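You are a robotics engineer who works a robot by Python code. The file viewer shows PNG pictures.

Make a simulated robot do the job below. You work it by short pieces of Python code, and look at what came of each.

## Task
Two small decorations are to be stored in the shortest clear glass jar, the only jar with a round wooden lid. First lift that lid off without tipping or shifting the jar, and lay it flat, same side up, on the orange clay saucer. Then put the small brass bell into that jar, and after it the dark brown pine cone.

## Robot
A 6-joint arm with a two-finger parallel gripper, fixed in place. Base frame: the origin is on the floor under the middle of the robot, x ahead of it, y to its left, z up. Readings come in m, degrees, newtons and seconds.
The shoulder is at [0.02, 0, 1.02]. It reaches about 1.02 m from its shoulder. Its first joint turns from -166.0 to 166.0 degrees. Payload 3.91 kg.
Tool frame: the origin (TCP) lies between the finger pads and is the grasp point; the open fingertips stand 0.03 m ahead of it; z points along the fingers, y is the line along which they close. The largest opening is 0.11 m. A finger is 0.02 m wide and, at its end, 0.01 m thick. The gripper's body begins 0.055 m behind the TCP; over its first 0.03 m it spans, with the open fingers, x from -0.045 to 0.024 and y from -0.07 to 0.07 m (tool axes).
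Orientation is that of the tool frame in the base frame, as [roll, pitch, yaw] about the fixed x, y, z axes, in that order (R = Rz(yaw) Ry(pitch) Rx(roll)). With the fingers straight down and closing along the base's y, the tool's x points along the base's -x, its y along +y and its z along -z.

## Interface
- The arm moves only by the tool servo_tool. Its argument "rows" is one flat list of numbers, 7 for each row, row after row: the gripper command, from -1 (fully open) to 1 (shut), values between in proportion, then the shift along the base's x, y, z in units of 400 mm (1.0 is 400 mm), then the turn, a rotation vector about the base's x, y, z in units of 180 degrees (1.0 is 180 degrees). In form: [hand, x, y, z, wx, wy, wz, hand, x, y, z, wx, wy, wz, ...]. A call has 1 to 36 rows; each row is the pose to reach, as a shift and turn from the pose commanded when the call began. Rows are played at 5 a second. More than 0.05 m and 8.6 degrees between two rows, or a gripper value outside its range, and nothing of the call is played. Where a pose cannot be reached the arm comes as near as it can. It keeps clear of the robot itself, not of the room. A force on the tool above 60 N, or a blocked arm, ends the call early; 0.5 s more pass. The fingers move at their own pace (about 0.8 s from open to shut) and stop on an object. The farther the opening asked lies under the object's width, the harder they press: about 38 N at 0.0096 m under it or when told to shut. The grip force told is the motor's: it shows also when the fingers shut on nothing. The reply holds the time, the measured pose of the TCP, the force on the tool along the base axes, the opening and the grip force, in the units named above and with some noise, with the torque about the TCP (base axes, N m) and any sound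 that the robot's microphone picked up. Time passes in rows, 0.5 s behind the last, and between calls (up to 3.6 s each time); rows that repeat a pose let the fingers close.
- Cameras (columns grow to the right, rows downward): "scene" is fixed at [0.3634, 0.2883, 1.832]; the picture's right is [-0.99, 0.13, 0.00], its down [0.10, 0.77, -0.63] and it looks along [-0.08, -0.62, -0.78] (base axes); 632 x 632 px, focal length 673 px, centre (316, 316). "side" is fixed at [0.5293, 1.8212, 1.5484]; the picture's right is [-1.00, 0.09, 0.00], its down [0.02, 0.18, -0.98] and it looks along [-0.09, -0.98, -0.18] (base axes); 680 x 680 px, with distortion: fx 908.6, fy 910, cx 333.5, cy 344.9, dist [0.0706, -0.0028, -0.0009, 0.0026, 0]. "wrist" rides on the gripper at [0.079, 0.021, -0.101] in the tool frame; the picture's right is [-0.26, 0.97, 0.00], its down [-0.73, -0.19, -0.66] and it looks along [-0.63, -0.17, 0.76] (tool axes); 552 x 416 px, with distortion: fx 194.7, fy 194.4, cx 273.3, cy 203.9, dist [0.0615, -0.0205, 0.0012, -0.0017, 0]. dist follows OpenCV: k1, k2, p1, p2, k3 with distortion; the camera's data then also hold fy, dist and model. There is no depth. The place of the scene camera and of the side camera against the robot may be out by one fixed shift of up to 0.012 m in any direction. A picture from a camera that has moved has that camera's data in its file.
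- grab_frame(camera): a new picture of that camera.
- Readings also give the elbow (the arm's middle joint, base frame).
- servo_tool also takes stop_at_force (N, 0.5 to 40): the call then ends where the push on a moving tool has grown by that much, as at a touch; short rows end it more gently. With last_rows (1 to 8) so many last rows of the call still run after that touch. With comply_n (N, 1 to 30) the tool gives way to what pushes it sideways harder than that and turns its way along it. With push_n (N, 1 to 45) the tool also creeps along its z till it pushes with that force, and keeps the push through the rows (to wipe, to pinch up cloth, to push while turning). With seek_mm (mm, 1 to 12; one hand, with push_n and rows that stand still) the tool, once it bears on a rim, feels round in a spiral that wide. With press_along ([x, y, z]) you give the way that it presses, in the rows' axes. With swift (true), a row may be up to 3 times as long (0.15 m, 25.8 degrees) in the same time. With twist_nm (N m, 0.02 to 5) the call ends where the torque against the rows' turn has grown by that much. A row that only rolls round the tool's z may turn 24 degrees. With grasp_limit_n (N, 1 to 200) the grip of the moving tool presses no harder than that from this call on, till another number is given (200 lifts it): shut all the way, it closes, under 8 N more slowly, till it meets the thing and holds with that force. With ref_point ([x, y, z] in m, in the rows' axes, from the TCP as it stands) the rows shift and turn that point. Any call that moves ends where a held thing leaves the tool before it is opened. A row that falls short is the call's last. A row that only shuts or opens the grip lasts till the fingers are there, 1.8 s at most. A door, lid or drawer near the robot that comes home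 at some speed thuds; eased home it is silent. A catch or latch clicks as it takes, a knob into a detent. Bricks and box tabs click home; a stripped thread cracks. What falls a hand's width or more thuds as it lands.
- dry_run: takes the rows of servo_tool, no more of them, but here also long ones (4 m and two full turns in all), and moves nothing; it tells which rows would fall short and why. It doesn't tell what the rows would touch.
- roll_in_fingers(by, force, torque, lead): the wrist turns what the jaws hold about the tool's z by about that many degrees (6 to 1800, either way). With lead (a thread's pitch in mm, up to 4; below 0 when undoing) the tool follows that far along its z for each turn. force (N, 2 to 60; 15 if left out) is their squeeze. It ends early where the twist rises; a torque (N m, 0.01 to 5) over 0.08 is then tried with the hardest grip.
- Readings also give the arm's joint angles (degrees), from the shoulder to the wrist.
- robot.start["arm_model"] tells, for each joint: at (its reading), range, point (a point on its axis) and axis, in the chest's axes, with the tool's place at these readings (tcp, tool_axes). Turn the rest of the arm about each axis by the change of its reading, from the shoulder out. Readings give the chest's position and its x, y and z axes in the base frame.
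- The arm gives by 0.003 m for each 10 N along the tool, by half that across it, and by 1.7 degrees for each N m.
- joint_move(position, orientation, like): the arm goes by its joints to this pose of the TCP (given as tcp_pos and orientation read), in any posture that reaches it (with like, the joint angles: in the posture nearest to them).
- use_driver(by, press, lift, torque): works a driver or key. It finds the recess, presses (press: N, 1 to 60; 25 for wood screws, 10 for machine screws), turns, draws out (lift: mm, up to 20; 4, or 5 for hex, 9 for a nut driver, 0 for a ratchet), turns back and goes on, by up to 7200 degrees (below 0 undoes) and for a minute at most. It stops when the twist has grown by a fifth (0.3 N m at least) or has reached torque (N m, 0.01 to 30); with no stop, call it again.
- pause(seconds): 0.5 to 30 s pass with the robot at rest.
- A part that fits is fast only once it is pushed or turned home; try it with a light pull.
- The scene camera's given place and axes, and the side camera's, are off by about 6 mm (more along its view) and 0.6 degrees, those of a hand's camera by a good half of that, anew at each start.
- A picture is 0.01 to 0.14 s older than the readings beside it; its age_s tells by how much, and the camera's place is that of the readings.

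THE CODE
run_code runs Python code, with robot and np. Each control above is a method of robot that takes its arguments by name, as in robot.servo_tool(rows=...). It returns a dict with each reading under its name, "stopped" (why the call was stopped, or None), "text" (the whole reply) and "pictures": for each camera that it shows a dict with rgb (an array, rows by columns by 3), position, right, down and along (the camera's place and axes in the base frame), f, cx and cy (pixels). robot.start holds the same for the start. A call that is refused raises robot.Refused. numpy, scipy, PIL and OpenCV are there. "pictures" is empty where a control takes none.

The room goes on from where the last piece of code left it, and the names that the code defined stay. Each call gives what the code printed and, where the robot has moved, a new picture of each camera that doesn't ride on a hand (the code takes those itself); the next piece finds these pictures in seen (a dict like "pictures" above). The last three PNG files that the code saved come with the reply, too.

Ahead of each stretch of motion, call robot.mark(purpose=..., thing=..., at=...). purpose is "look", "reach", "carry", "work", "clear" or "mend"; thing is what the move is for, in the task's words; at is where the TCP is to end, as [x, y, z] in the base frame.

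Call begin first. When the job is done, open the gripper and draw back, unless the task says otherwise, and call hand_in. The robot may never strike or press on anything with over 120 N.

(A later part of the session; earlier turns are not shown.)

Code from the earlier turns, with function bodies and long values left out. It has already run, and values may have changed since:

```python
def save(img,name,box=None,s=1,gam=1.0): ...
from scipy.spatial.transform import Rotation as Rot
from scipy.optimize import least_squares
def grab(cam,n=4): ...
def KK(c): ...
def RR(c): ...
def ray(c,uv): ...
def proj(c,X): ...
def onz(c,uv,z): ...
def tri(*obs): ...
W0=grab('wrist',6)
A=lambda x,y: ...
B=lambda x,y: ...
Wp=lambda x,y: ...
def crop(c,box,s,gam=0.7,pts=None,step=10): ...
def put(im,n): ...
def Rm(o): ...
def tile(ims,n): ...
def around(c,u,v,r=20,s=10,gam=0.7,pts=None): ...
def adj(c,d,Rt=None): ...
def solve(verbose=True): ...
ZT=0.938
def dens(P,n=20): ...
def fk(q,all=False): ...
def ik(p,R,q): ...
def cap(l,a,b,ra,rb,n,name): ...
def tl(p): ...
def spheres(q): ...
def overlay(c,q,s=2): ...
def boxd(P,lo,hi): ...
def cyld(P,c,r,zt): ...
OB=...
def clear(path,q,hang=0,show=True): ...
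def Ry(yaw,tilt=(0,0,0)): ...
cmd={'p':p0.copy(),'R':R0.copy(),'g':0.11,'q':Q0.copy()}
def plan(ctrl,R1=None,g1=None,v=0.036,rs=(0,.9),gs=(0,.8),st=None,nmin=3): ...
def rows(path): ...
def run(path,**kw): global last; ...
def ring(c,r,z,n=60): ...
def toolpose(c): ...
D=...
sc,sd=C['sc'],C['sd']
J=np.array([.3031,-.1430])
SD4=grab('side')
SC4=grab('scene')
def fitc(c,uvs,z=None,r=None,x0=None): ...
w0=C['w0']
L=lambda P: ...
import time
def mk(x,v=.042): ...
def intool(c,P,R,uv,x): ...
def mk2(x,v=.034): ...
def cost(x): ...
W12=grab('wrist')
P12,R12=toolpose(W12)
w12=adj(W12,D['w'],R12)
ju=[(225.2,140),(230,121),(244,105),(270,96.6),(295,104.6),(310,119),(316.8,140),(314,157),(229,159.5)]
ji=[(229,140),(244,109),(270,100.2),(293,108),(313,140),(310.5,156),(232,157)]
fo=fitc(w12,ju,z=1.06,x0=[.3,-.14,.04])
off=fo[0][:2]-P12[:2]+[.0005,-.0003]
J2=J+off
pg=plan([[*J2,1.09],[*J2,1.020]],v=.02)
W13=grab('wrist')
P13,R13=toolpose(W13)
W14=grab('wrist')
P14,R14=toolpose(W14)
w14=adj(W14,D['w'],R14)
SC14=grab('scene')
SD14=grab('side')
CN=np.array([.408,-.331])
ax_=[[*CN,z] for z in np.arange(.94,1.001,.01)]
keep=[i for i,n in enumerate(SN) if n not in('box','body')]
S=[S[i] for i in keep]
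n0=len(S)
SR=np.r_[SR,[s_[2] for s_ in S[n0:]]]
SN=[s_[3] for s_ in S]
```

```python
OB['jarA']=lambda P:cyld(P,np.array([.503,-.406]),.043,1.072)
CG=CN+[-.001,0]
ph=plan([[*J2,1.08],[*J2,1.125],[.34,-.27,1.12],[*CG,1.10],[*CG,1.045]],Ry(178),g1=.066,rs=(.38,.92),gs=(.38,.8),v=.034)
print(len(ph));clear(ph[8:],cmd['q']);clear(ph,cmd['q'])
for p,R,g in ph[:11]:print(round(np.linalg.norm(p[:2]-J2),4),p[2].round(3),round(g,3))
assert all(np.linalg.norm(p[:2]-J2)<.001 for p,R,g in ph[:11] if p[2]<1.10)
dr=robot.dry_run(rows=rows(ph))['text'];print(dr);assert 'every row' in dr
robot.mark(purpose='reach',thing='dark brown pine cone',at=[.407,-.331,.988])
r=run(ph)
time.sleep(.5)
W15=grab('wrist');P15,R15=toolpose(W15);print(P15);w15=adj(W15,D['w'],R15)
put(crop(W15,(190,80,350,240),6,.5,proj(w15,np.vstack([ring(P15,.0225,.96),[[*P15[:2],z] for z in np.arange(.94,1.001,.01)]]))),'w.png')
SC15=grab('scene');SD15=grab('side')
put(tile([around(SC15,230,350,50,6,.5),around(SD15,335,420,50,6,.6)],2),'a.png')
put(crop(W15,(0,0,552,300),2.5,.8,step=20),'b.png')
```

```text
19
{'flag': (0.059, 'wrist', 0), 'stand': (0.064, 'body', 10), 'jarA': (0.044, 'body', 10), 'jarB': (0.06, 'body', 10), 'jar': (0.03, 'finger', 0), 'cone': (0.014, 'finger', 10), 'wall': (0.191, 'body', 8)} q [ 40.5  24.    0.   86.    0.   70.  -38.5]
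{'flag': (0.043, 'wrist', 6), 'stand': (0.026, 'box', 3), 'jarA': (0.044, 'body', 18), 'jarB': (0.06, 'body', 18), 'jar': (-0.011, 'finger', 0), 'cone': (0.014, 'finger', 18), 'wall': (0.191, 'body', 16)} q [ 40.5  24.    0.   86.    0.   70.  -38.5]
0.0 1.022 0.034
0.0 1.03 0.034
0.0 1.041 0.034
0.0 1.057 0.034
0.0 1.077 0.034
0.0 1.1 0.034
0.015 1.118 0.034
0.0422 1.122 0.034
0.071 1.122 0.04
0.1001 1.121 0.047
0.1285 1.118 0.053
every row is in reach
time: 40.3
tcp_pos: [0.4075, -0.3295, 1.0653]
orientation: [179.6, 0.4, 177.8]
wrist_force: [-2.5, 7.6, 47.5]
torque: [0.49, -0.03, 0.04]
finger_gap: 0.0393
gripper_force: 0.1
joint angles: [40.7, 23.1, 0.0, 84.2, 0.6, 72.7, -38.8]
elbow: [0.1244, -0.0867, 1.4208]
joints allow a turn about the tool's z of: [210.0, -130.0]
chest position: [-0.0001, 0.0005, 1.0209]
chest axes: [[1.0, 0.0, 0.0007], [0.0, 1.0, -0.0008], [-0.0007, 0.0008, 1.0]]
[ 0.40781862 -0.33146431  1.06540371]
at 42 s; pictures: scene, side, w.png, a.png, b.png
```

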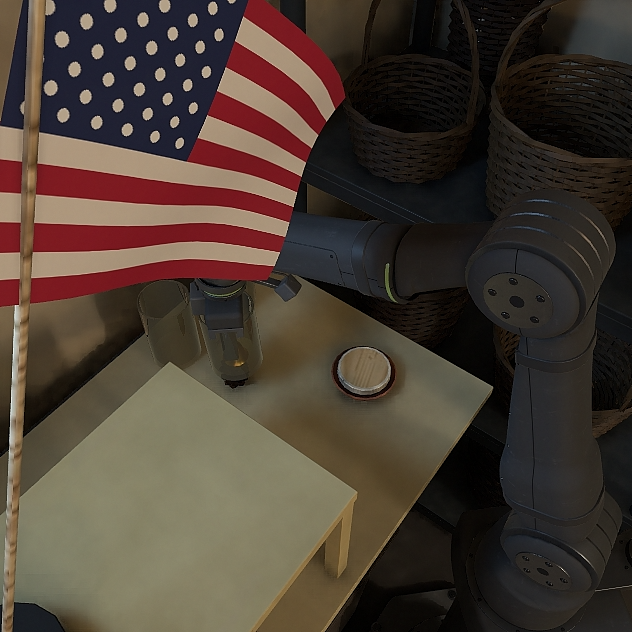

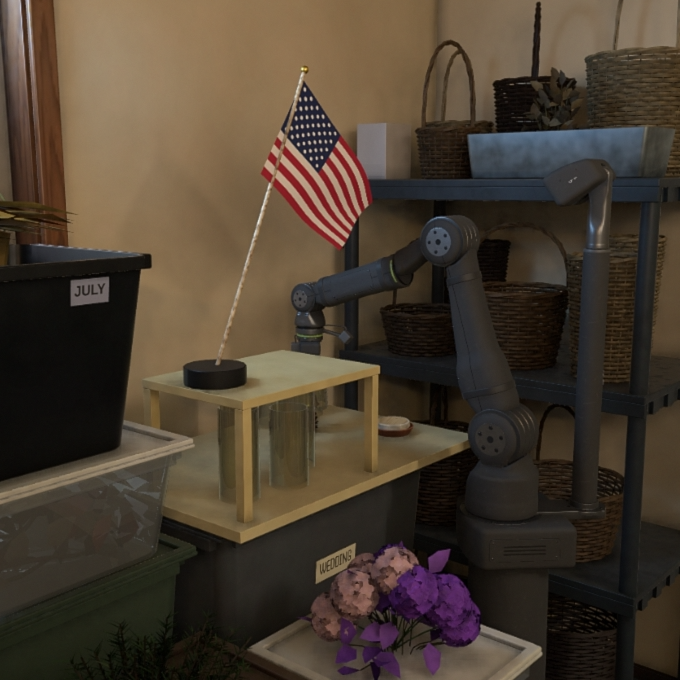

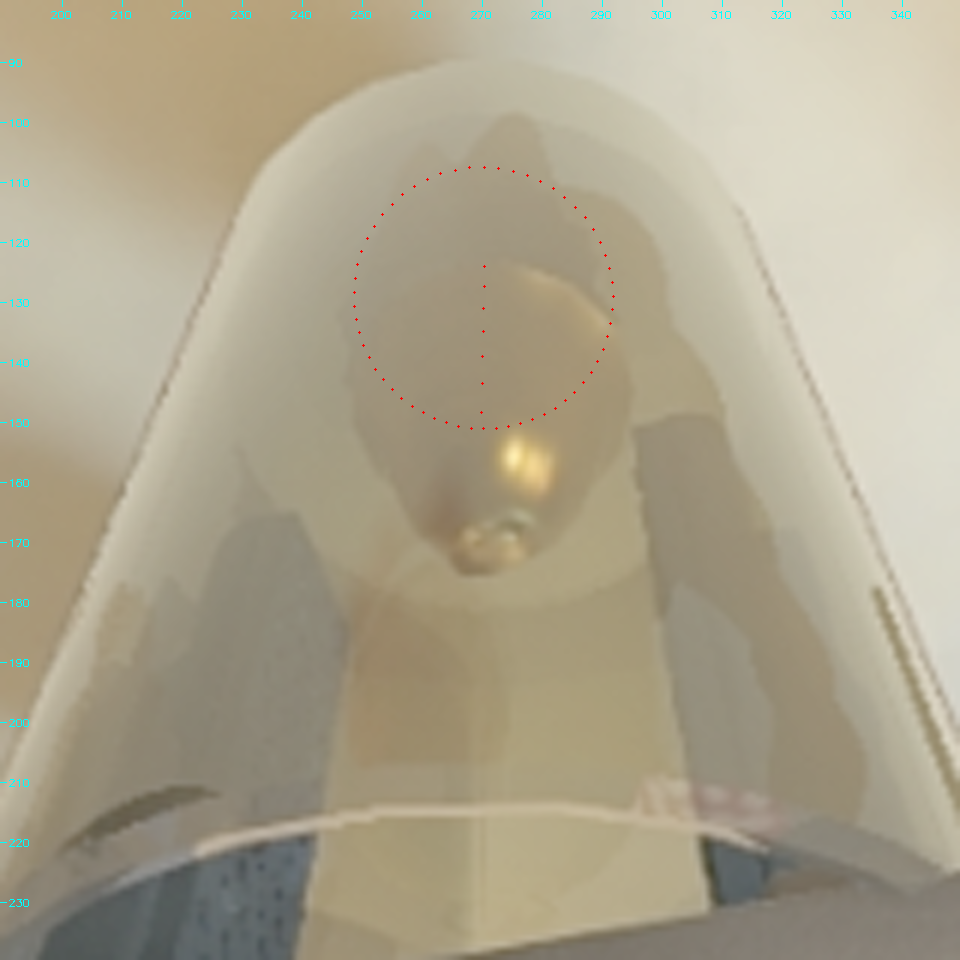

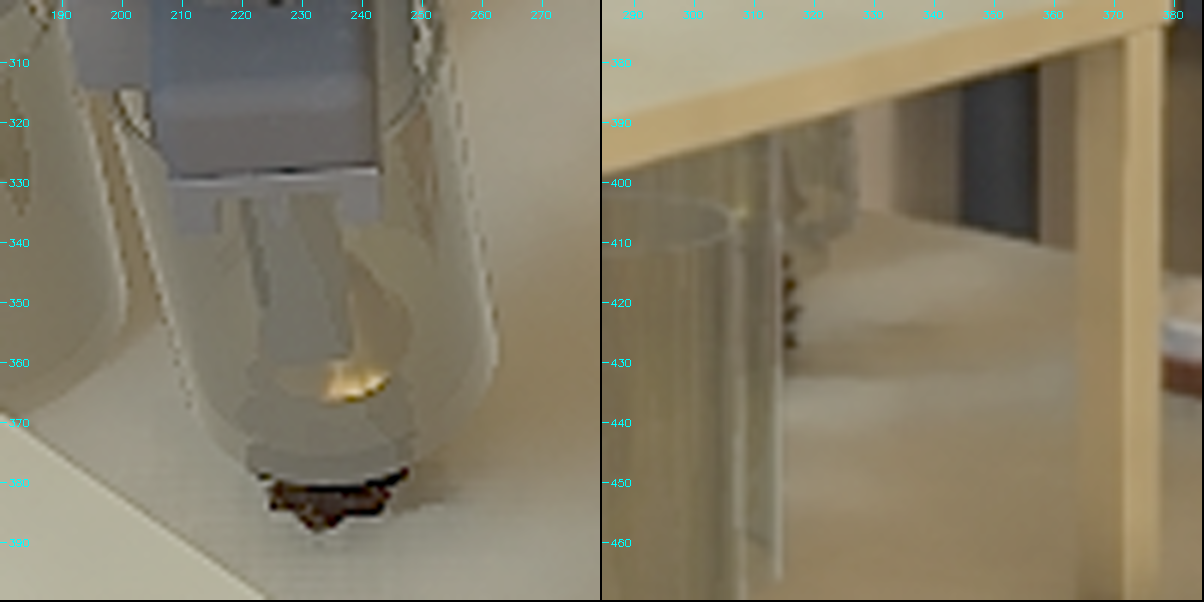

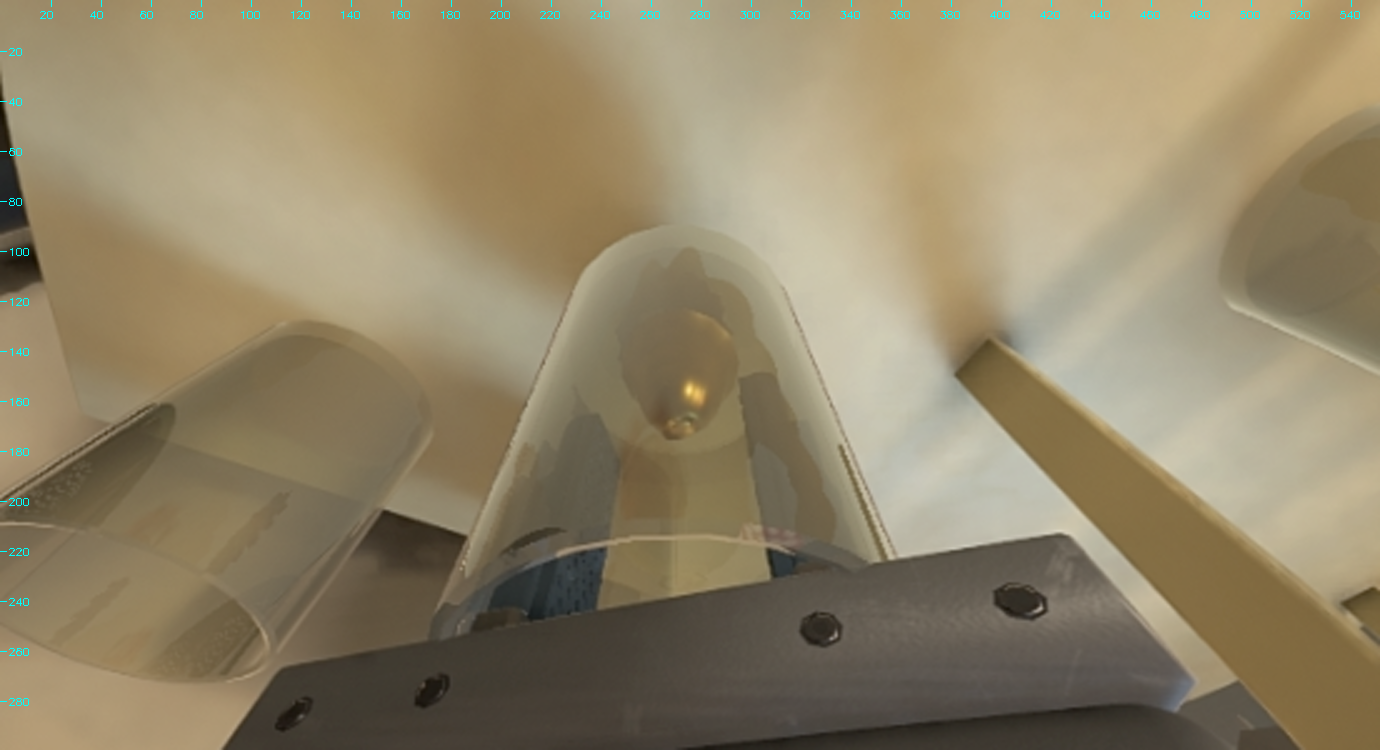

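```python
robot.mark(purpose='mend',thing='shortest clear glass jar',at=[.303,-.143,1.005])
jar_ob=OB.pop('jar')
pi_=plan([[*CG,1.07],[*CG,1.098],[.335,-.25,1.095],[*J,1.07],[*J,1.02]],Ry(225),rs=(.2,.7),v=.026)
print(len(pi_));clear(pi_,cmd['q'])
for p,R,g in pi_[:12]:print(round(np.linalg.norm(p[:2]-CG),4),(p[2]-.067).round(3))
dr=robot.dry_run(rows=rows(pi_))['text'];print(dr);assert 'every row' in dr
r=run(pi_+[pi_[-1]]*2)
time.sleep(.5)
W16=grab('wrist');P16,R16=toolpose(W16);print(P16);w16=adj(W16,D['w'],R16)
SC16=grab('scene');SD16=grab('side')
put(tile([around(SC16,325,450,50,6,.6),around(SD16,355,420,50,6,.6),around(SC14,325,450,50,6,.6),around(SD4,355,420,50,6,.6)],2),'a.png')
put(crop(W16,(0,0,552,300),2.5,.8,step=20),'b.png')
```

```text
20
{'flag': (0.077, 'fore', 5), 'stand': (0.028, 'box', 16), 'jarA': (0.045, 'body', 0), 'jarB': (0.061, 'body', 0), 'cone': (0.016, 'finger', 0), 'wall': (0.191, 'body', 0)} q [ 26.7   1.1   0.  117.    0.   61.9 -71.7]
0.0 0.98
0.0 0.985
0.0 0.994
0.0 1.007
0.0017 1.021
0.0179 1.028
0.0379 1.03
0.0596 1.029
0.0823 1.028
0.1054 1.026
0.1282 1.022
0.1499 1.018
every row is in reach
time: 46.3
tcp_pos: [0.3022, -0.1427, 1.0197]
orientation: [-179.8, 0.0, -135.2]
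wrist_force: [0.2, 1.3, -3.4]
mean force: [-0.61, 0.0, -3.2]
torque: [0.01, -0.03, -0.02]
finger_gap: 0.0394
gripper_force: 0.0
joint angles: [26.7, 1.0, 0.0, 117.2, -0.2, 61.7, -71.3]
elbow: [0.0006, 0.0083, 1.4395]
joints allow a turn about the tool's z of: [240.0, -100.0]
chest position: [0.0008, -0.0006, 1.0196]
chest axes: [[1.0, 0.0, 0.0], [0.0, 1.0, 0.0], [0.0, 0.0, 1.0]]
[ 0.3034626  -0.14210715  1.01975422]
at 48 s; pictures: scene, side, a.png, b.png
```

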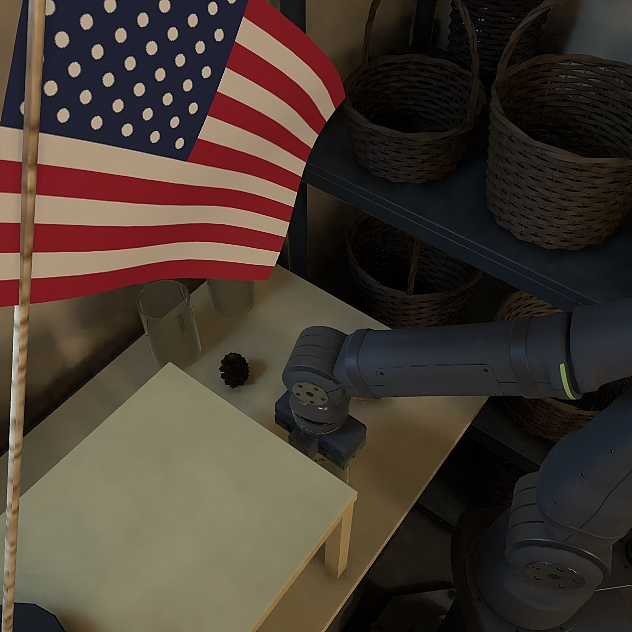

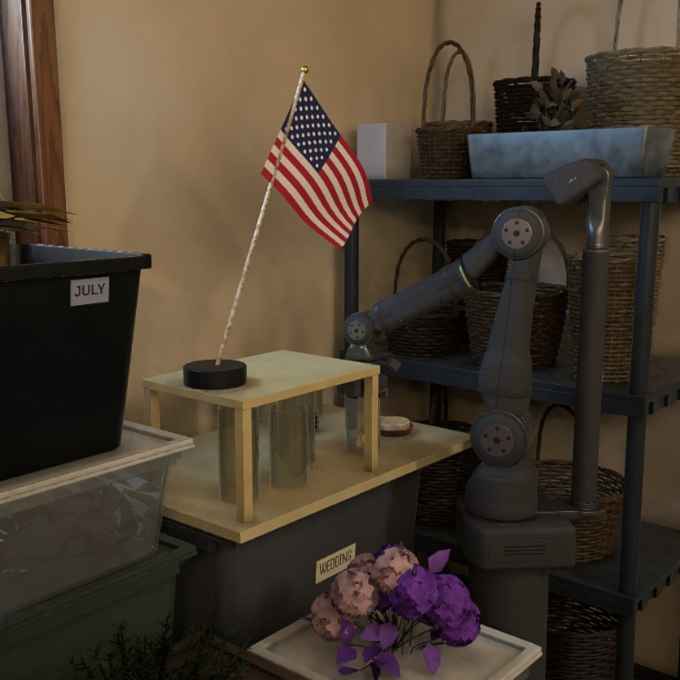

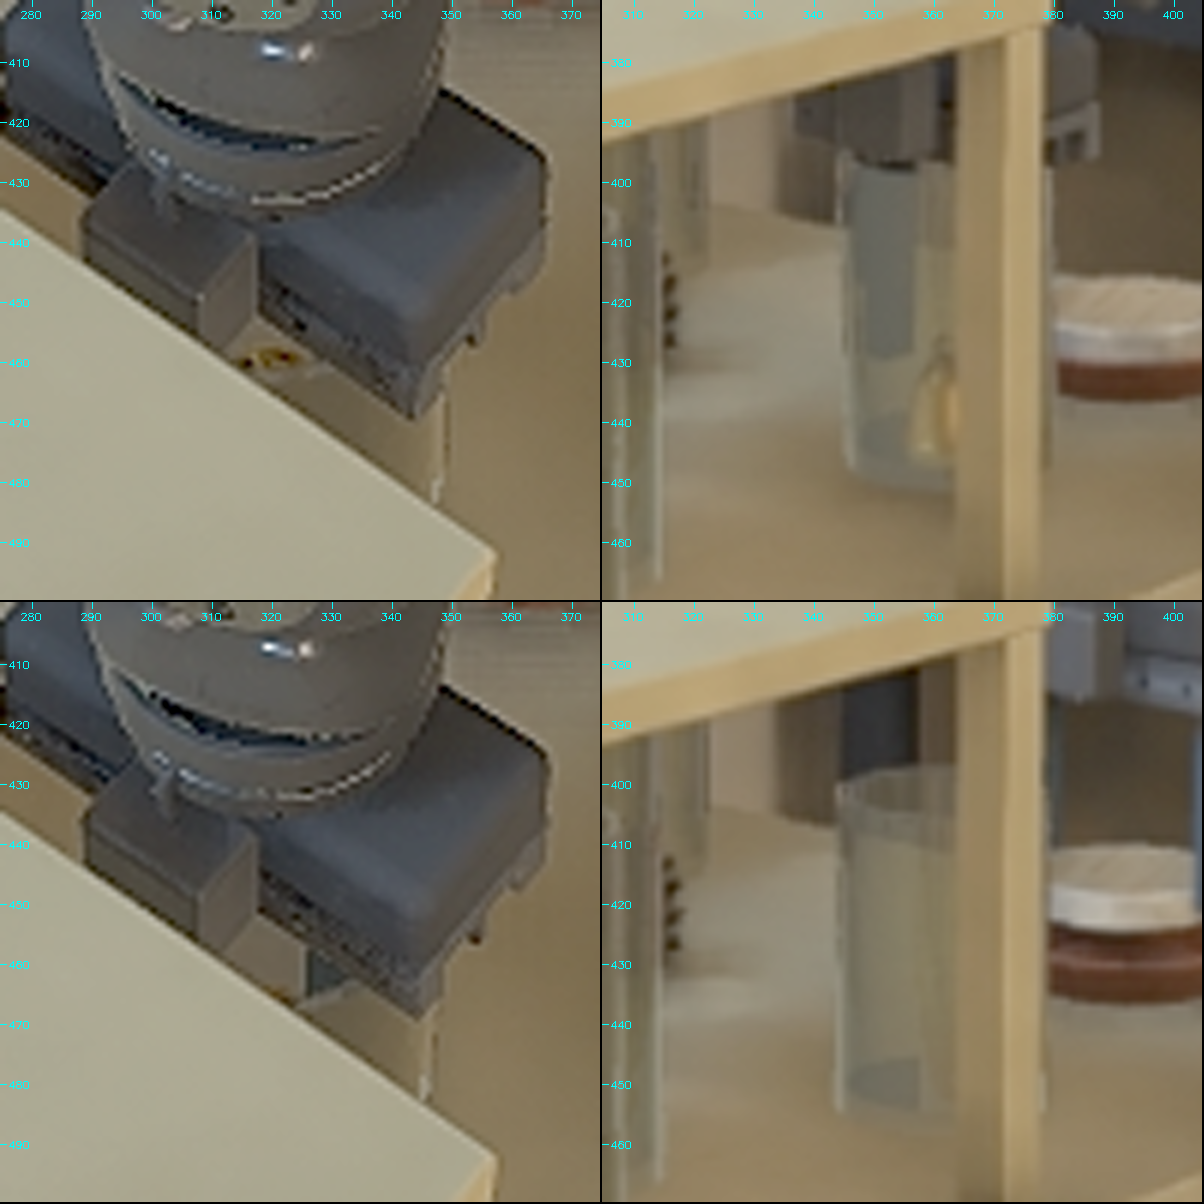

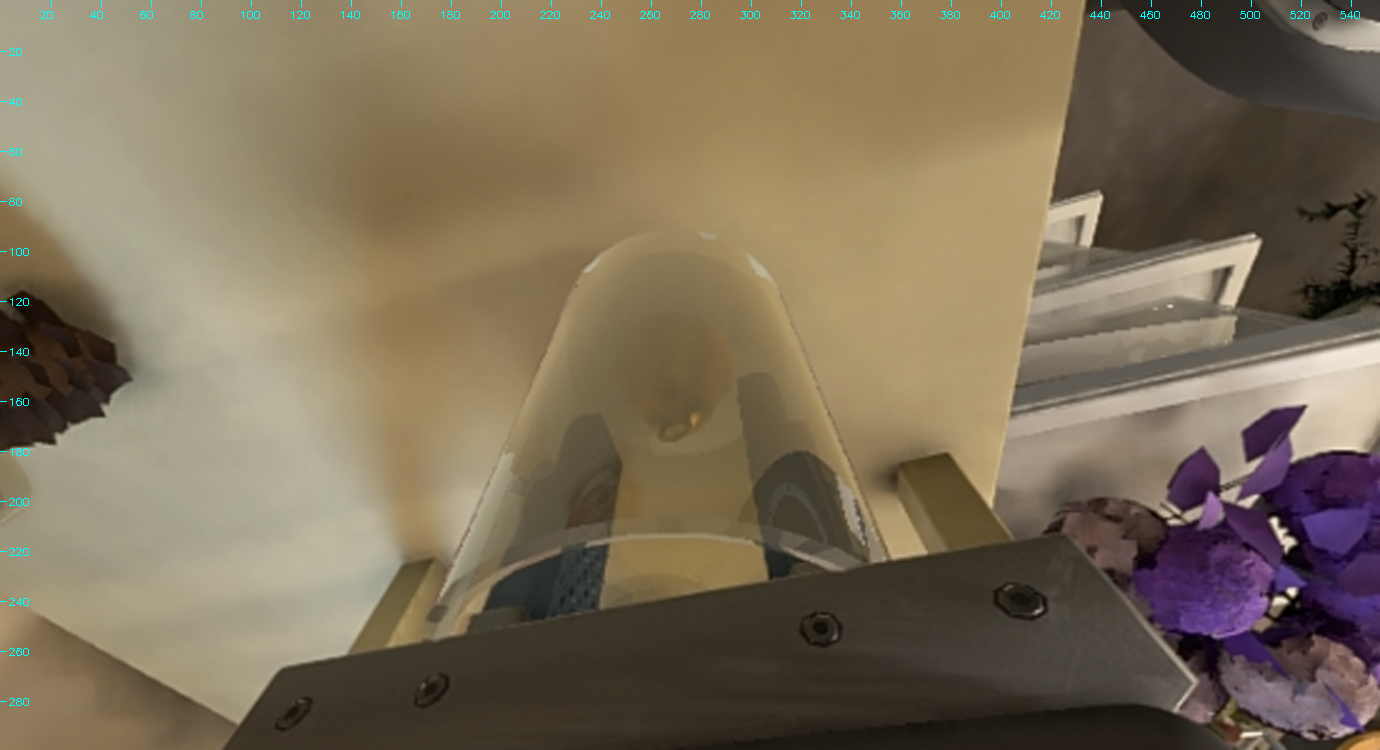

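```python
put(tile([crop(W13,(150,80,400,260),4.5,1.0),crop(W16,(150,80,400,260),4.5,1.0)],1),'w.png')
put(tile([around(SD16,360,430,32,10,.8),around(SD4,360,430,32,10,.8),around(SC16,340,470,20,16,.8),around(SC4,340,470,20,16,.8)],2),'a.png')
```

```text
at 48 s; pictures: w.png, a.png
```

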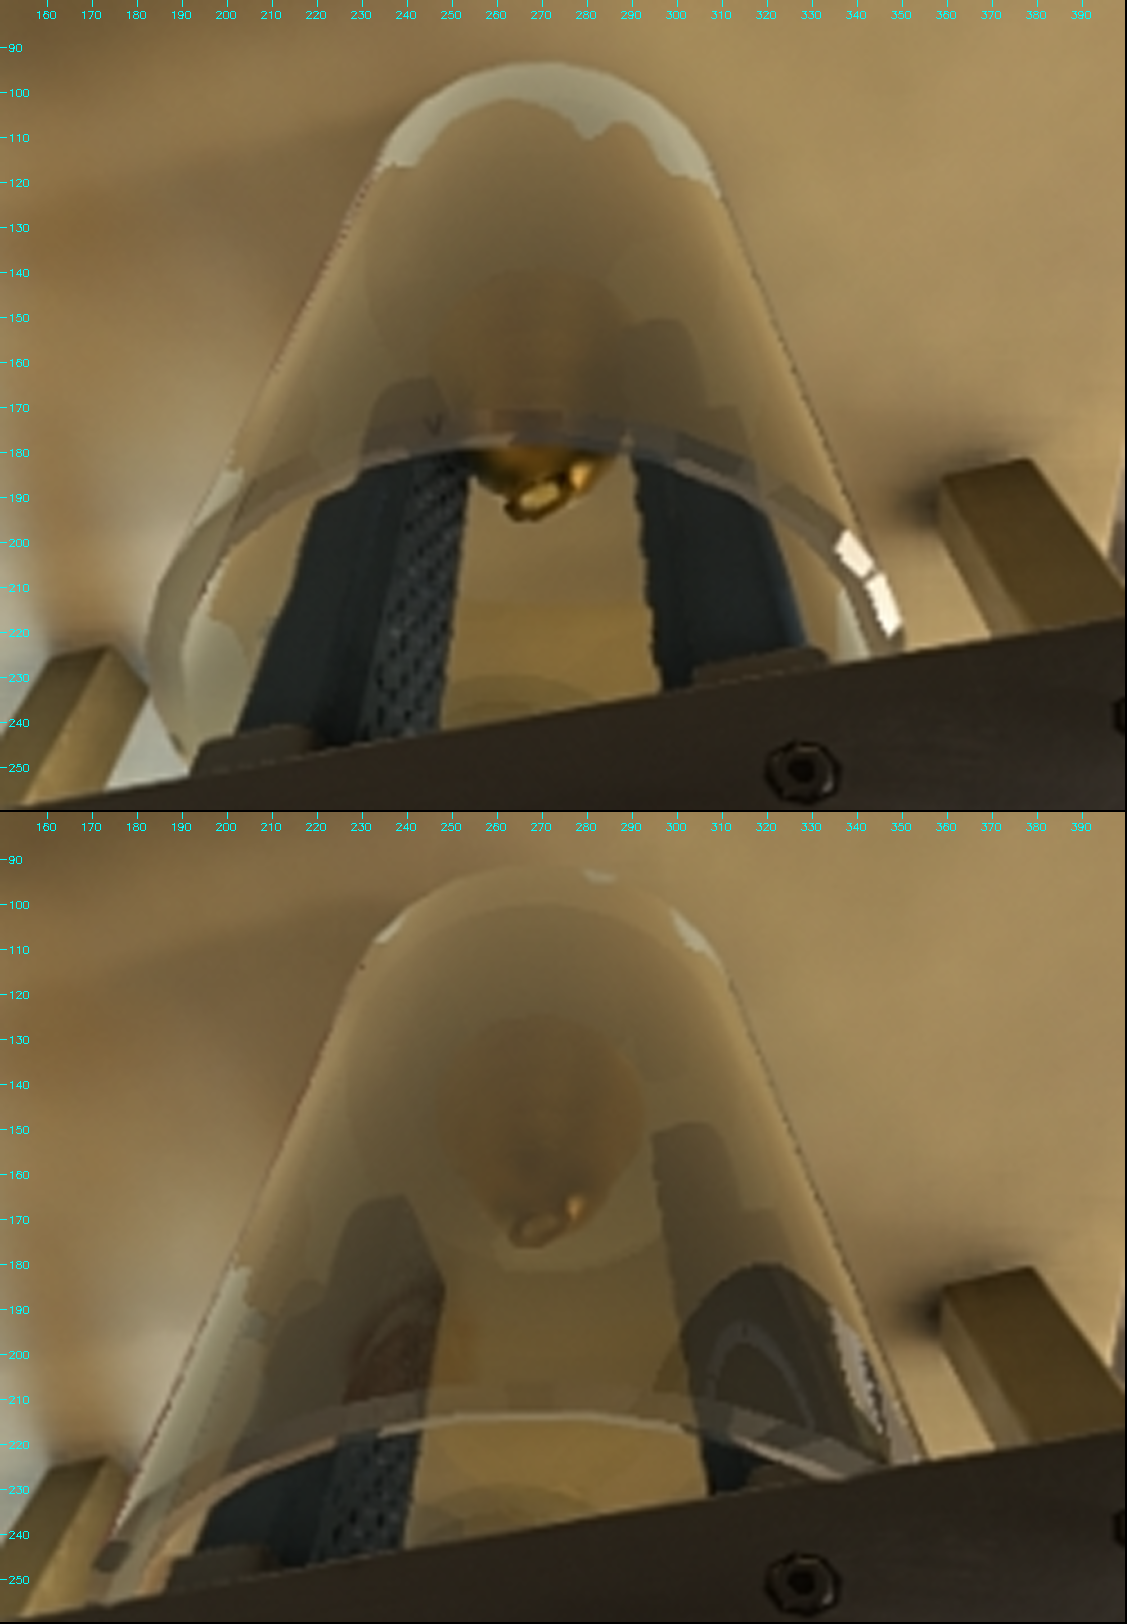

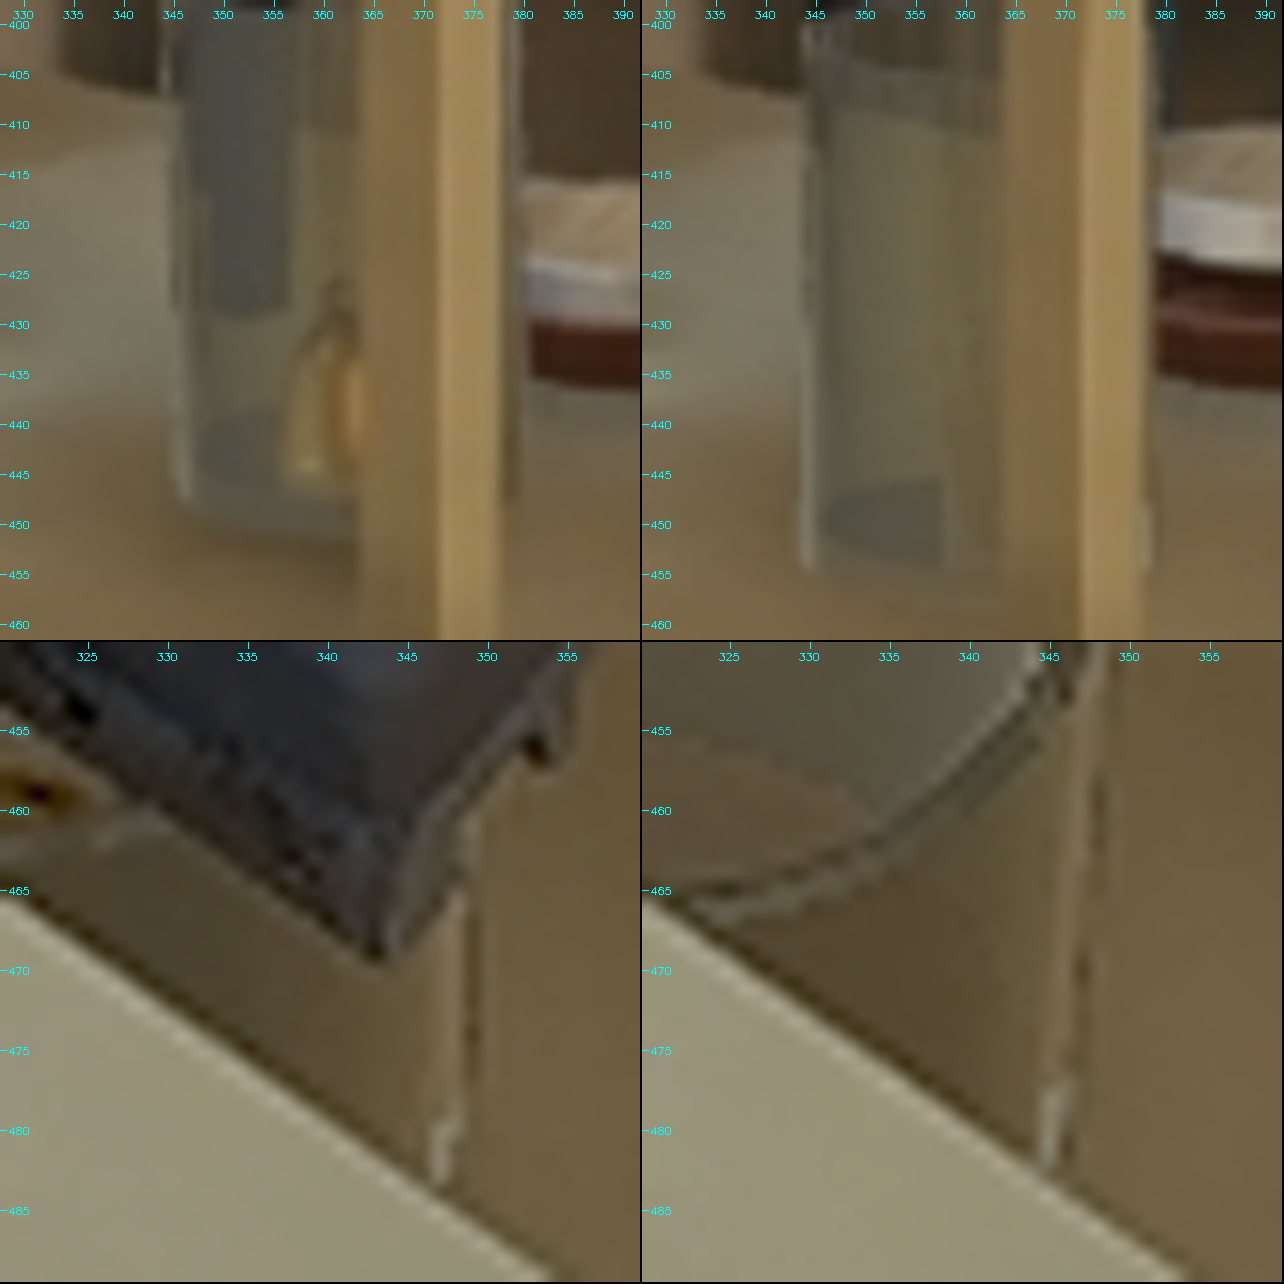

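```python
w13=adj(W13,D['w'],R13)
b13=[(233.5,116),(240,105),(252,96.7),(269,93),(286,96),(299,104.5),(307,116)]
b16=[(233,107.5),(240,100.3),(252,94),(270,91),(285,93),(300,101),(308,110)]
t13=[(182,230),(185,210),(200,192),(230,176),(270,170.3),(300,174.5),(325,185.5),(343,202),(351,222)]
t16=[(170.5,246),(182,232),(200,221),(230,210),(270,206.3),(300,208),(325,213.5),(345,222)]
print('legs',[ (onz(w13,a,ZT)-onz(w16,b,ZT)).round(4) for a,b in[((359.3,185),(359.3,184.7)),((173.5,223),(173.3,222.5))]])
print(fitc(w13,b13,z=.938,x0=[.3,-.14,.04]),fitc(w13,b13,r=.04,x0=[.3,-.14,.94]))
print(fitc(w16,b16,z=.9525,x0=[.3,-.14,.04]),fitc(w16,b16,r=.04,x0=[.3,-.14,.95]))
print(fitc(w13,t13,z=1.06,x0=[.3,-.14,.04]),fitc(w13,t13,r=.04,x0=[.3,-.14,1.06]))
print(fitc(w16,t16,z=1.0745,x0=[.3,-.14,.04]),fitc(w16,t16,r=.04,x0=[.3,-.14,1.07]))
def jarfit(c,b,t,x0):
    def f(x):
        n=np.array([x[3],x[4],1]);n/=np.linalg.norm(n);e=[]
        for uvs,h in((b,0),(t,.122)):
            cc=x[:3]+n*h
            for uv in uvs:
                o,d=ray(c,uv);p=o+d*((cc-o)@n)/(d@n);e.append(np.linalg.norm(p-cc)-.04)
        return e
    s=least_squares(f,x0,x_scale=.01);return s.x.round(4),np.abs(s.fun).max().round(4)
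print(jarfit(w13,b13,t13,[.3,-.14,.94,0,0]),jarfit(w16,b16,t16,[.3,-.14,.95,0,0]))
```

```text
legs [array([-0.0017, -0.0002,  0.    ]), array([-0.0012, -0.0002,  0.    ])]
(array([ 0.3   , -0.1443,  0.0384]), np.float64(0.0004)) (array([ 0.3028, -0.1428,  0.9306]), np.float64(0.0004))
(array([ 0.3009, -0.1438,  0.0417]), np.float64(0.0002)) (array([ 0.2981, -0.1452,  0.9596]), np.float64(0.0002))
(array([ 0.3001, -0.1439,  0.0395]), np.float64(0.0003)) (array([ 0.3011, -0.1434,  1.0592]), np.float64(0.0003))
(array([ 0.3081, -0.1364,  0.0451]), np.float64(0.0002)) (array([ 0.2997, -0.1411,  1.0796]), np.float64(0.0002))
(array([ 3.019e-01, -1.433e-01,  9.371e-01, -5.900e-03, -8.000e-04]), np.float64(0.0007)) (array([ 0.2986, -0.1451,  0.9556,  0.0166,  0.032 ]), np.float64(0.0003))
at 48 s; pictures: none, as the robot has not moved
```

```python
J3=J+[.0028,.0005];R3_=Rot.from_rotvec([.025,-.019,0]).as_matrix()@Ry(225)
pj=plan([[*J3,1.011]],R3_,rs=(0,1),nmin=3)+[(np.r_[J3,z],R3_,cmd['g']) for z in np.arange(1.0095,.998,-.0013)]
clear(pj,cmd['q'])
r=run(pj,stop_at_force=3)
time.sleep(.5)
W17=grab('wrist');P17,R17=toolpose(W17);print(P17)
SC17=grab('scene');SD17=grab('side')
put(tile([around(SD17,360,430,32,10,.8),around(SD4,360,430,32,10,.8),around(SC17,340,470,20,16,.8),around(SC4,340,470,20,16,.8)],2),'a.png')
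```

```text
{'flag': (0.135, 'wrist', 0), 'stand': (0.029, 'wrist', 11), 'jarA': (0.21, 'body', 11), 'jarB': (0.253, 'body', 2), 'cone': (0.126, 'body', 11), 'wall': (0.387, 'body', 11)} q [ 27.6   3.2   0.  118.5   2.1  57.9 -73.7]
time: 52.0
tcp_pos: [0.3058, -0.142, 1.0042]
orientation: [179.6, 1.6, -134.9]
wrist_force: [-1.6, 0.6, -0.7]
torque: [0.03, -0.03, 0.02]
finger_gap: 0.039
gripper_force: 0.1
joint angles: [27.6, 3.0, 0.0, 118.1, 1.9, 58.8, -73.7]
elbow: [0.0167, 0.0036, 1.4412]
joints allow a turn about the tool's z of: [240.0, -90.0]
chest position: [0.0008, -0.0006, 1.0196]
chest axes: [[1.0, 0.0, 0.0], [0.0, 1.0, 0.0], [0.0, 0.0, 1.0]]
stopped in row 10: the force on the tool changed by as much as was asked; the commanded pose now lies on the row's line, as far along as the tool got
[ 0.30710071 -0.14082086  1.00513529]
at 53 s; pictures: scene, side, a.png
```

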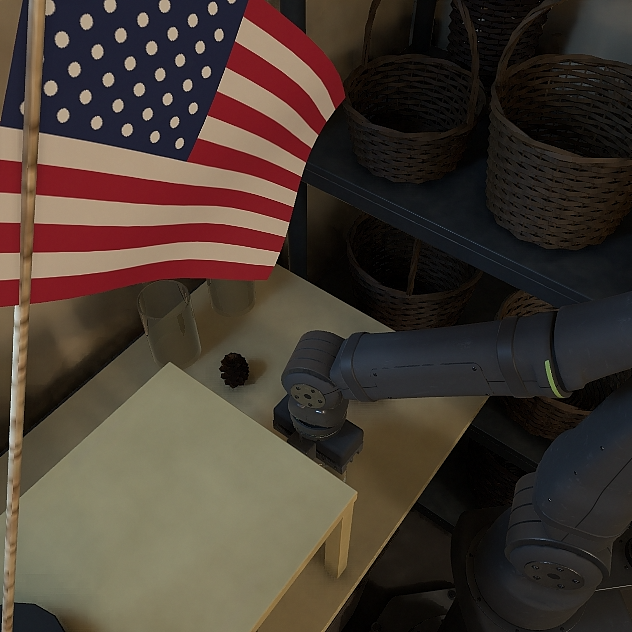

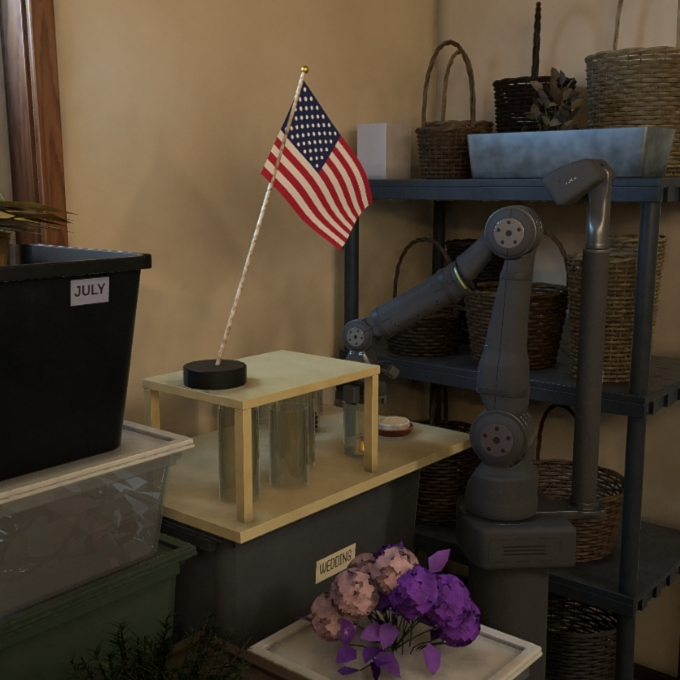

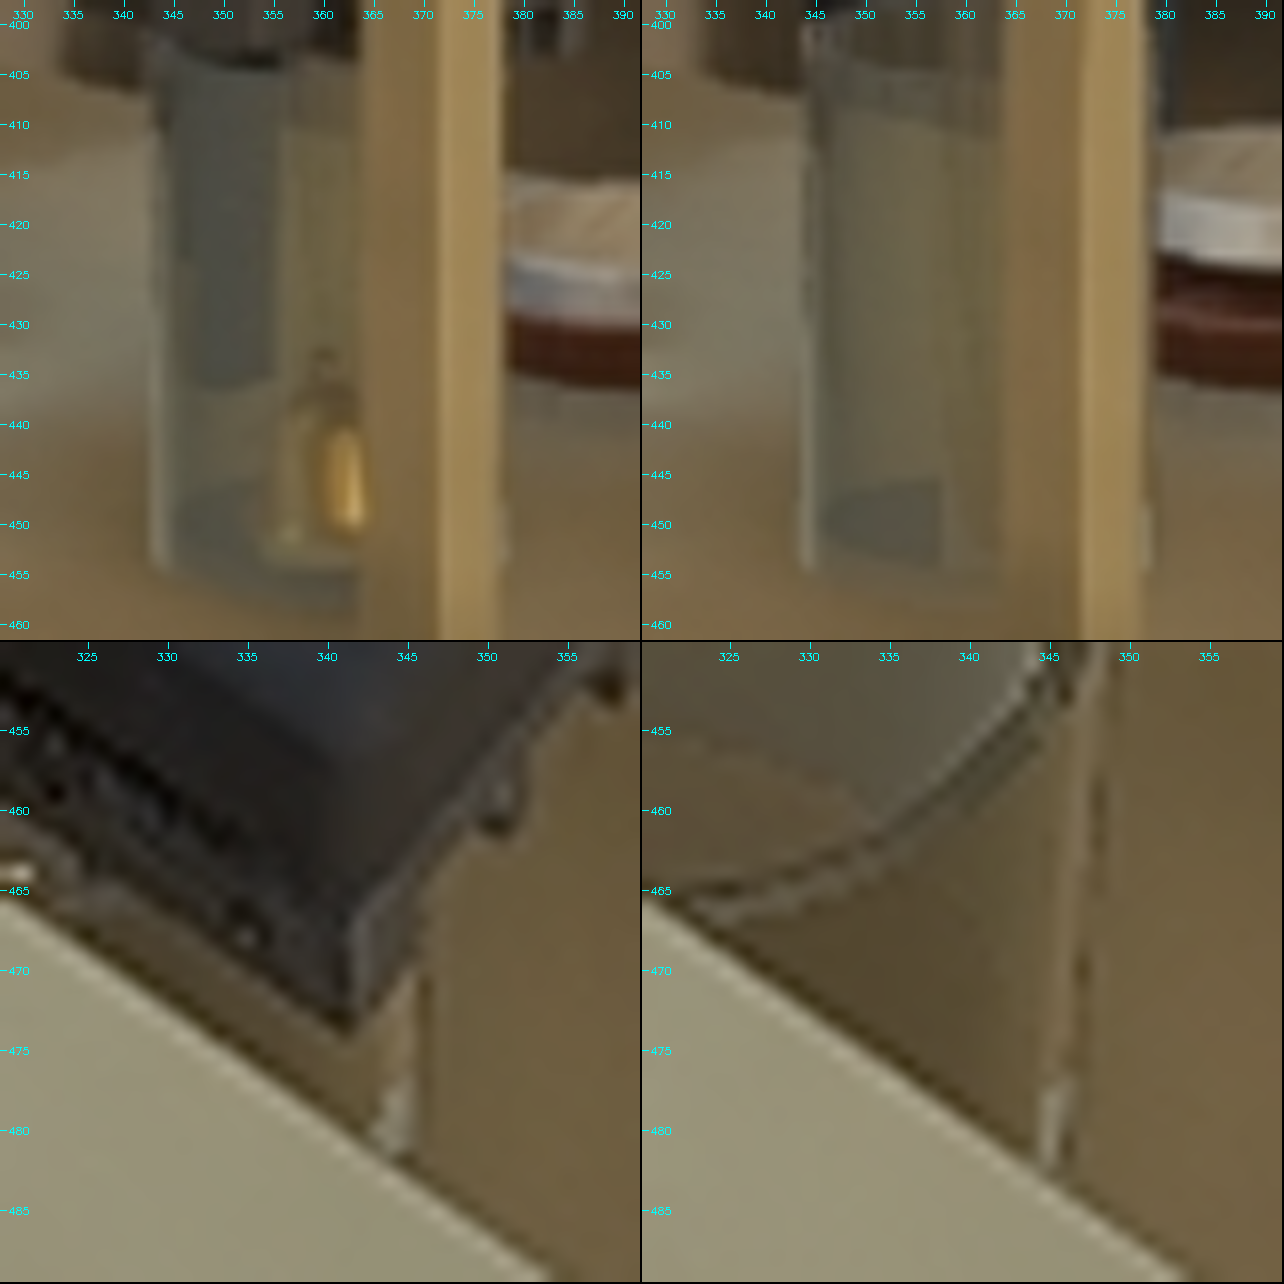

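```python
cmd['p']=np.r_[J3,1.004];cmd['R']=R3_
robot.mark(purpose='clear',thing='shortest clear glass jar',at=[.305,-.143,1.105])
r=run([(cmd['p'],cmd['R'],.024)])
assert r['finger_gap']<.028 and r['gripper_force']<1
J4=J+[.0012,.0002]
pk=plan([[*J4,1.035]],Ry(225),nmin=4)
r=run(pk+[pk[-1]])
time.sleep(.3)
W18=grab('wrist');P18,R18=toolpose(W18)
put(crop(W18,(150,70,400,260),4.5,1.0),'w.png')
put(tile([around(grab('side'),360,425,36,9,.8),around(SD4,360,425,36,9,.8)],2),'a.png')
```

```text
time: 54.7
tcp_pos: [0.3057, -0.1421, 1.0043]
orientation: [179.8, 1.8, -134.9]
wrist_force: [-0.4, -0.4, 0.4]
mean force: [-0.48, 0.14, 0.37]
torque: [0.01, -0.01, -0.04]
finger_gap: 0.0253
gripper_force: 0.0
joint angles: [27.7, 2.9, 0.0, 118.2, 2.0, 58.7, -73.8]
elbow: [0.0108, 0.0048, 1.4401]
joints allow a turn about the tool's z of: [240.0, -90.0]
chest position: [0.0008, -0.0006, 1.0196]
chest axes: [[1.0, 0.0, 0.0], [0.0, 1.0, 0.0], [0.0, 0.0, 1.0]]
time: 55.9
tcp_pos: [0.3048, -0.1436, 1.0361]
orientation: [-179.8, 0.0, -134.9]
wrist_force: [0.0, 0.2, 0.6]
torque: [0.02, 0.06, 0.05]
finger_gap: 0.0253
gripper_force: 0.0
joint angles: [26.7, -0.1, 0.0, 115.7, -0.1, 64.2, -71.7]
elbow: [-0.0092, 0.0141, 1.4416]
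joints allow a turn about the tool's z of: [240.0, -100.0]
chest position: [0.0008, -0.0006, 1.0196]
chest axes: [[1.0, 0.0, 0.0], [0.0, 1.0, 0.0], [0.0, 0.0, 1.0]]
at 56 s; pictures: scene, side, w.png, a.png
```

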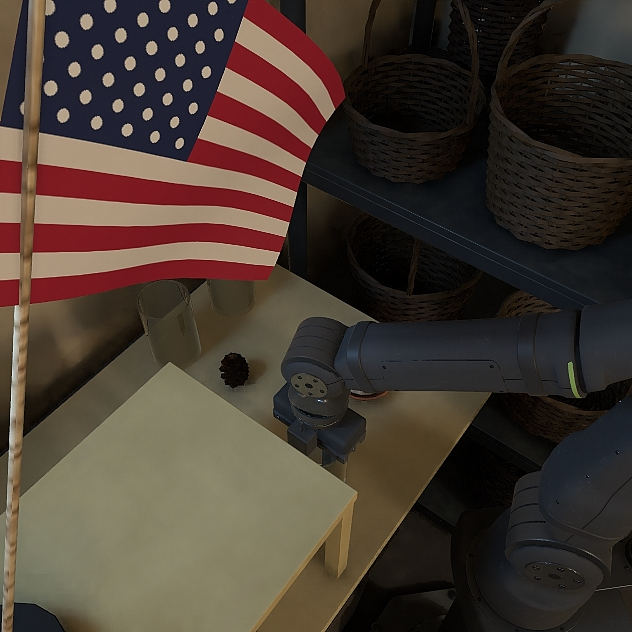

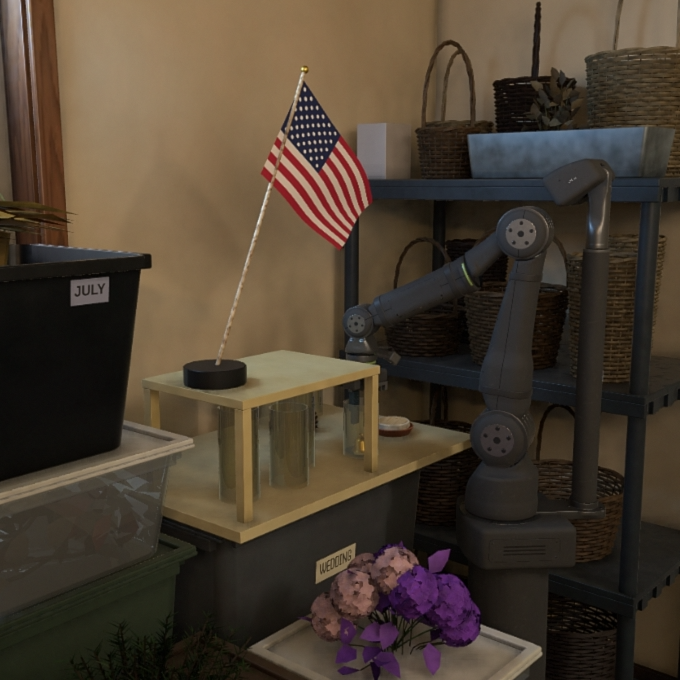

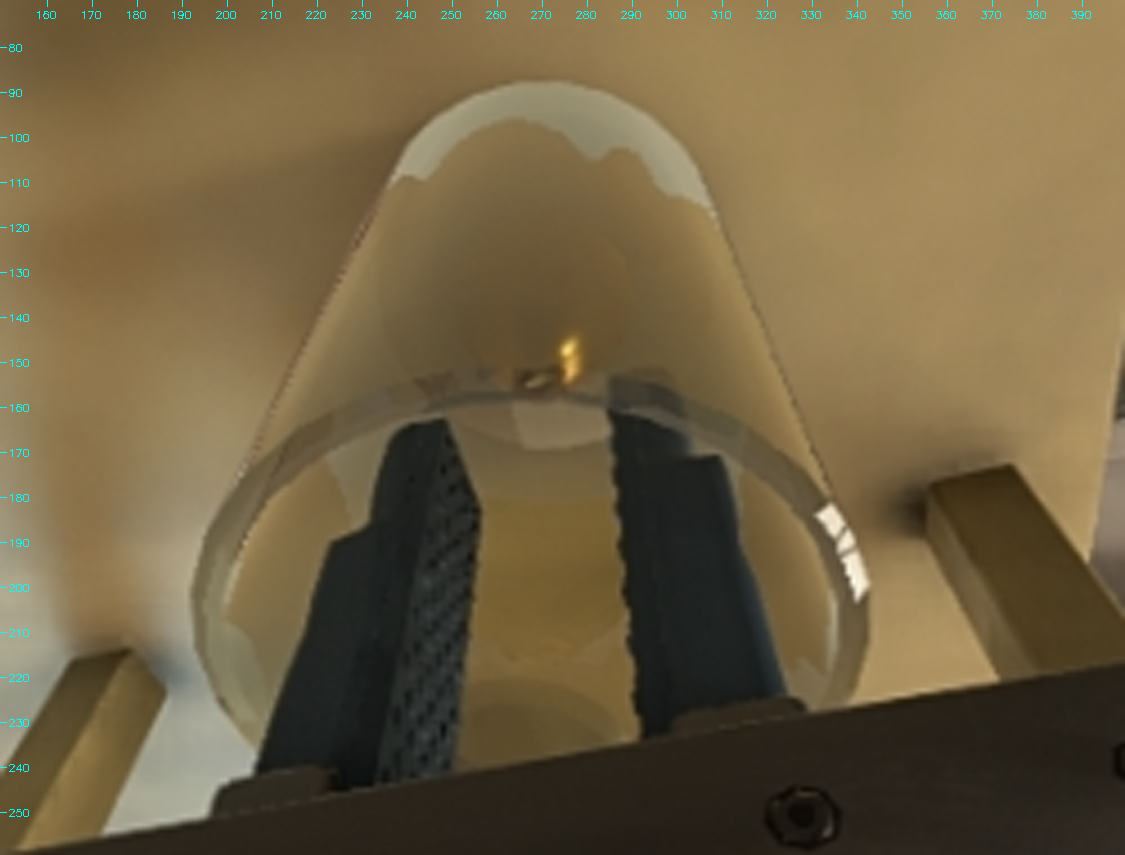

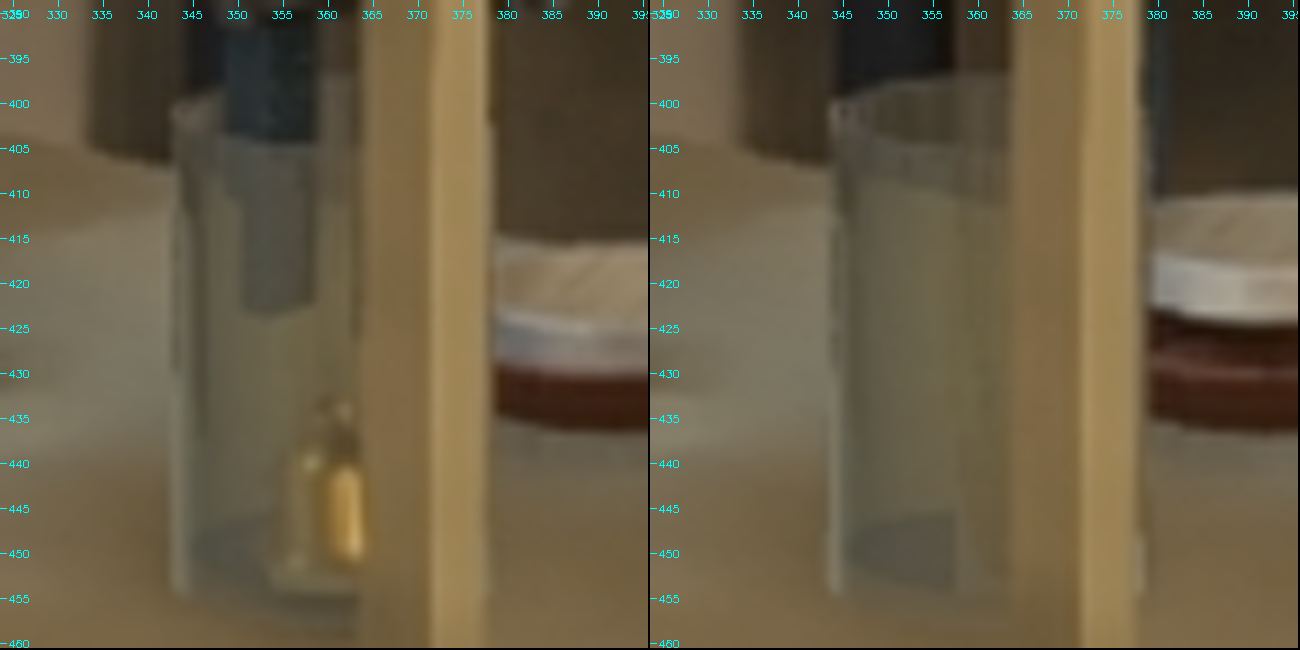

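```python
OB['jar']=jar_ob
def cen(c):
    im=c['rgb'][345:397,212:256].astype(float).sum(2);m=im<130;v,u=np.nonzero(m);return (u.mean()+212,v.mean()+345)
dc=onz(sc,cen(SC17),.965)-onz(sc,cen(SC14),.965);print(dc)
CG2=CG+dc[:2]
ph=plan([[*J4,1.085],[*J4,1.125],[.34,-.27,1.12],[*CG2,1.10],[*CG2,1.047]],Ry(178),g1=.066,rs=(.36,.92),gs=(.4,.8),v=.034)
print(len(ph));clear(ph[8:],cmd['q'])
assert all(np.linalg.norm(p[:2]-J4)<.001 for p,R,g in ph[:11] if p[2]<1.10)
robot.mark(purpose='reach',thing='dark brown pine cone',at=[float(CG2[0]),float(CG2[1]),.988])
r=run(ph)
time.sleep(.5)
W19=grab('wrist');P19,R19=toolpose(W19);print(P19);w19=adj(W19,D['w'],R19)
put(crop(W19,(200,85,340,205),7,.5,proj(w19,np.vstack([ring(P19,.0225,.96),[[*P19[:2],z] for z in np.arange(.94,1.001,.01)]]))),'w.png')
SC19=grab('scene');SD19=grab('side')
put(tile([around(SC19,230,350,50,6,.5),around(SD19,335,420,50,6,.6),around(SC19,320,445,37,8),around(SC4,320,445,37,8)],2),'a.png')
put(crop(W19,(0,0,552,300),2.5,.8,step=20),'b.png')
```

```text
[ 0.00098371 -0.00235011  0.        ]
18
{'flag': (0.067, 'fore', 0), 'stand': (0.065, 'body', 6), 'jarA': (0.044, 'body', 9), 'jarB': (0.059, 'body', 9), 'cone': (0.015, 'finger', 9), 'wall': (0.189, 'body', 9), 'jar': (0.039, 'finger', 0)} q [ 40.6  24.2   0.   85.5   0.   70.4 -38.6]
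time: 59.9
tcp_pos: [0.4084, -0.3324, 1.0473]
orientation: [-179.9, 0.1, 177.9]
wrist_force: [0.5, -0.8, -0.1]
torque: [-0.01, -0.02, 0.0]
finger_gap: 0.0655
gripper_force: 0.1
joint angles: [40.7, 24.1, 0.0, 85.6, 0.0, 70.1, -38.7]
elbow: [0.1301, -0.0951, 1.4153]
joints allow a turn about the tool's z of: [210.0, -130.0]
chest position: [0.0008, -0.0006, 1.0196]
chest axes: [[1.0, 0.0, 0.0], [0.0, 1.0, 0.0], [0.0, 0.0, 1.0]]
[ 0.40870582 -0.3320435   1.04719246]
at 60 s; pictures: scene, side, w.png, a.png, b.png
```

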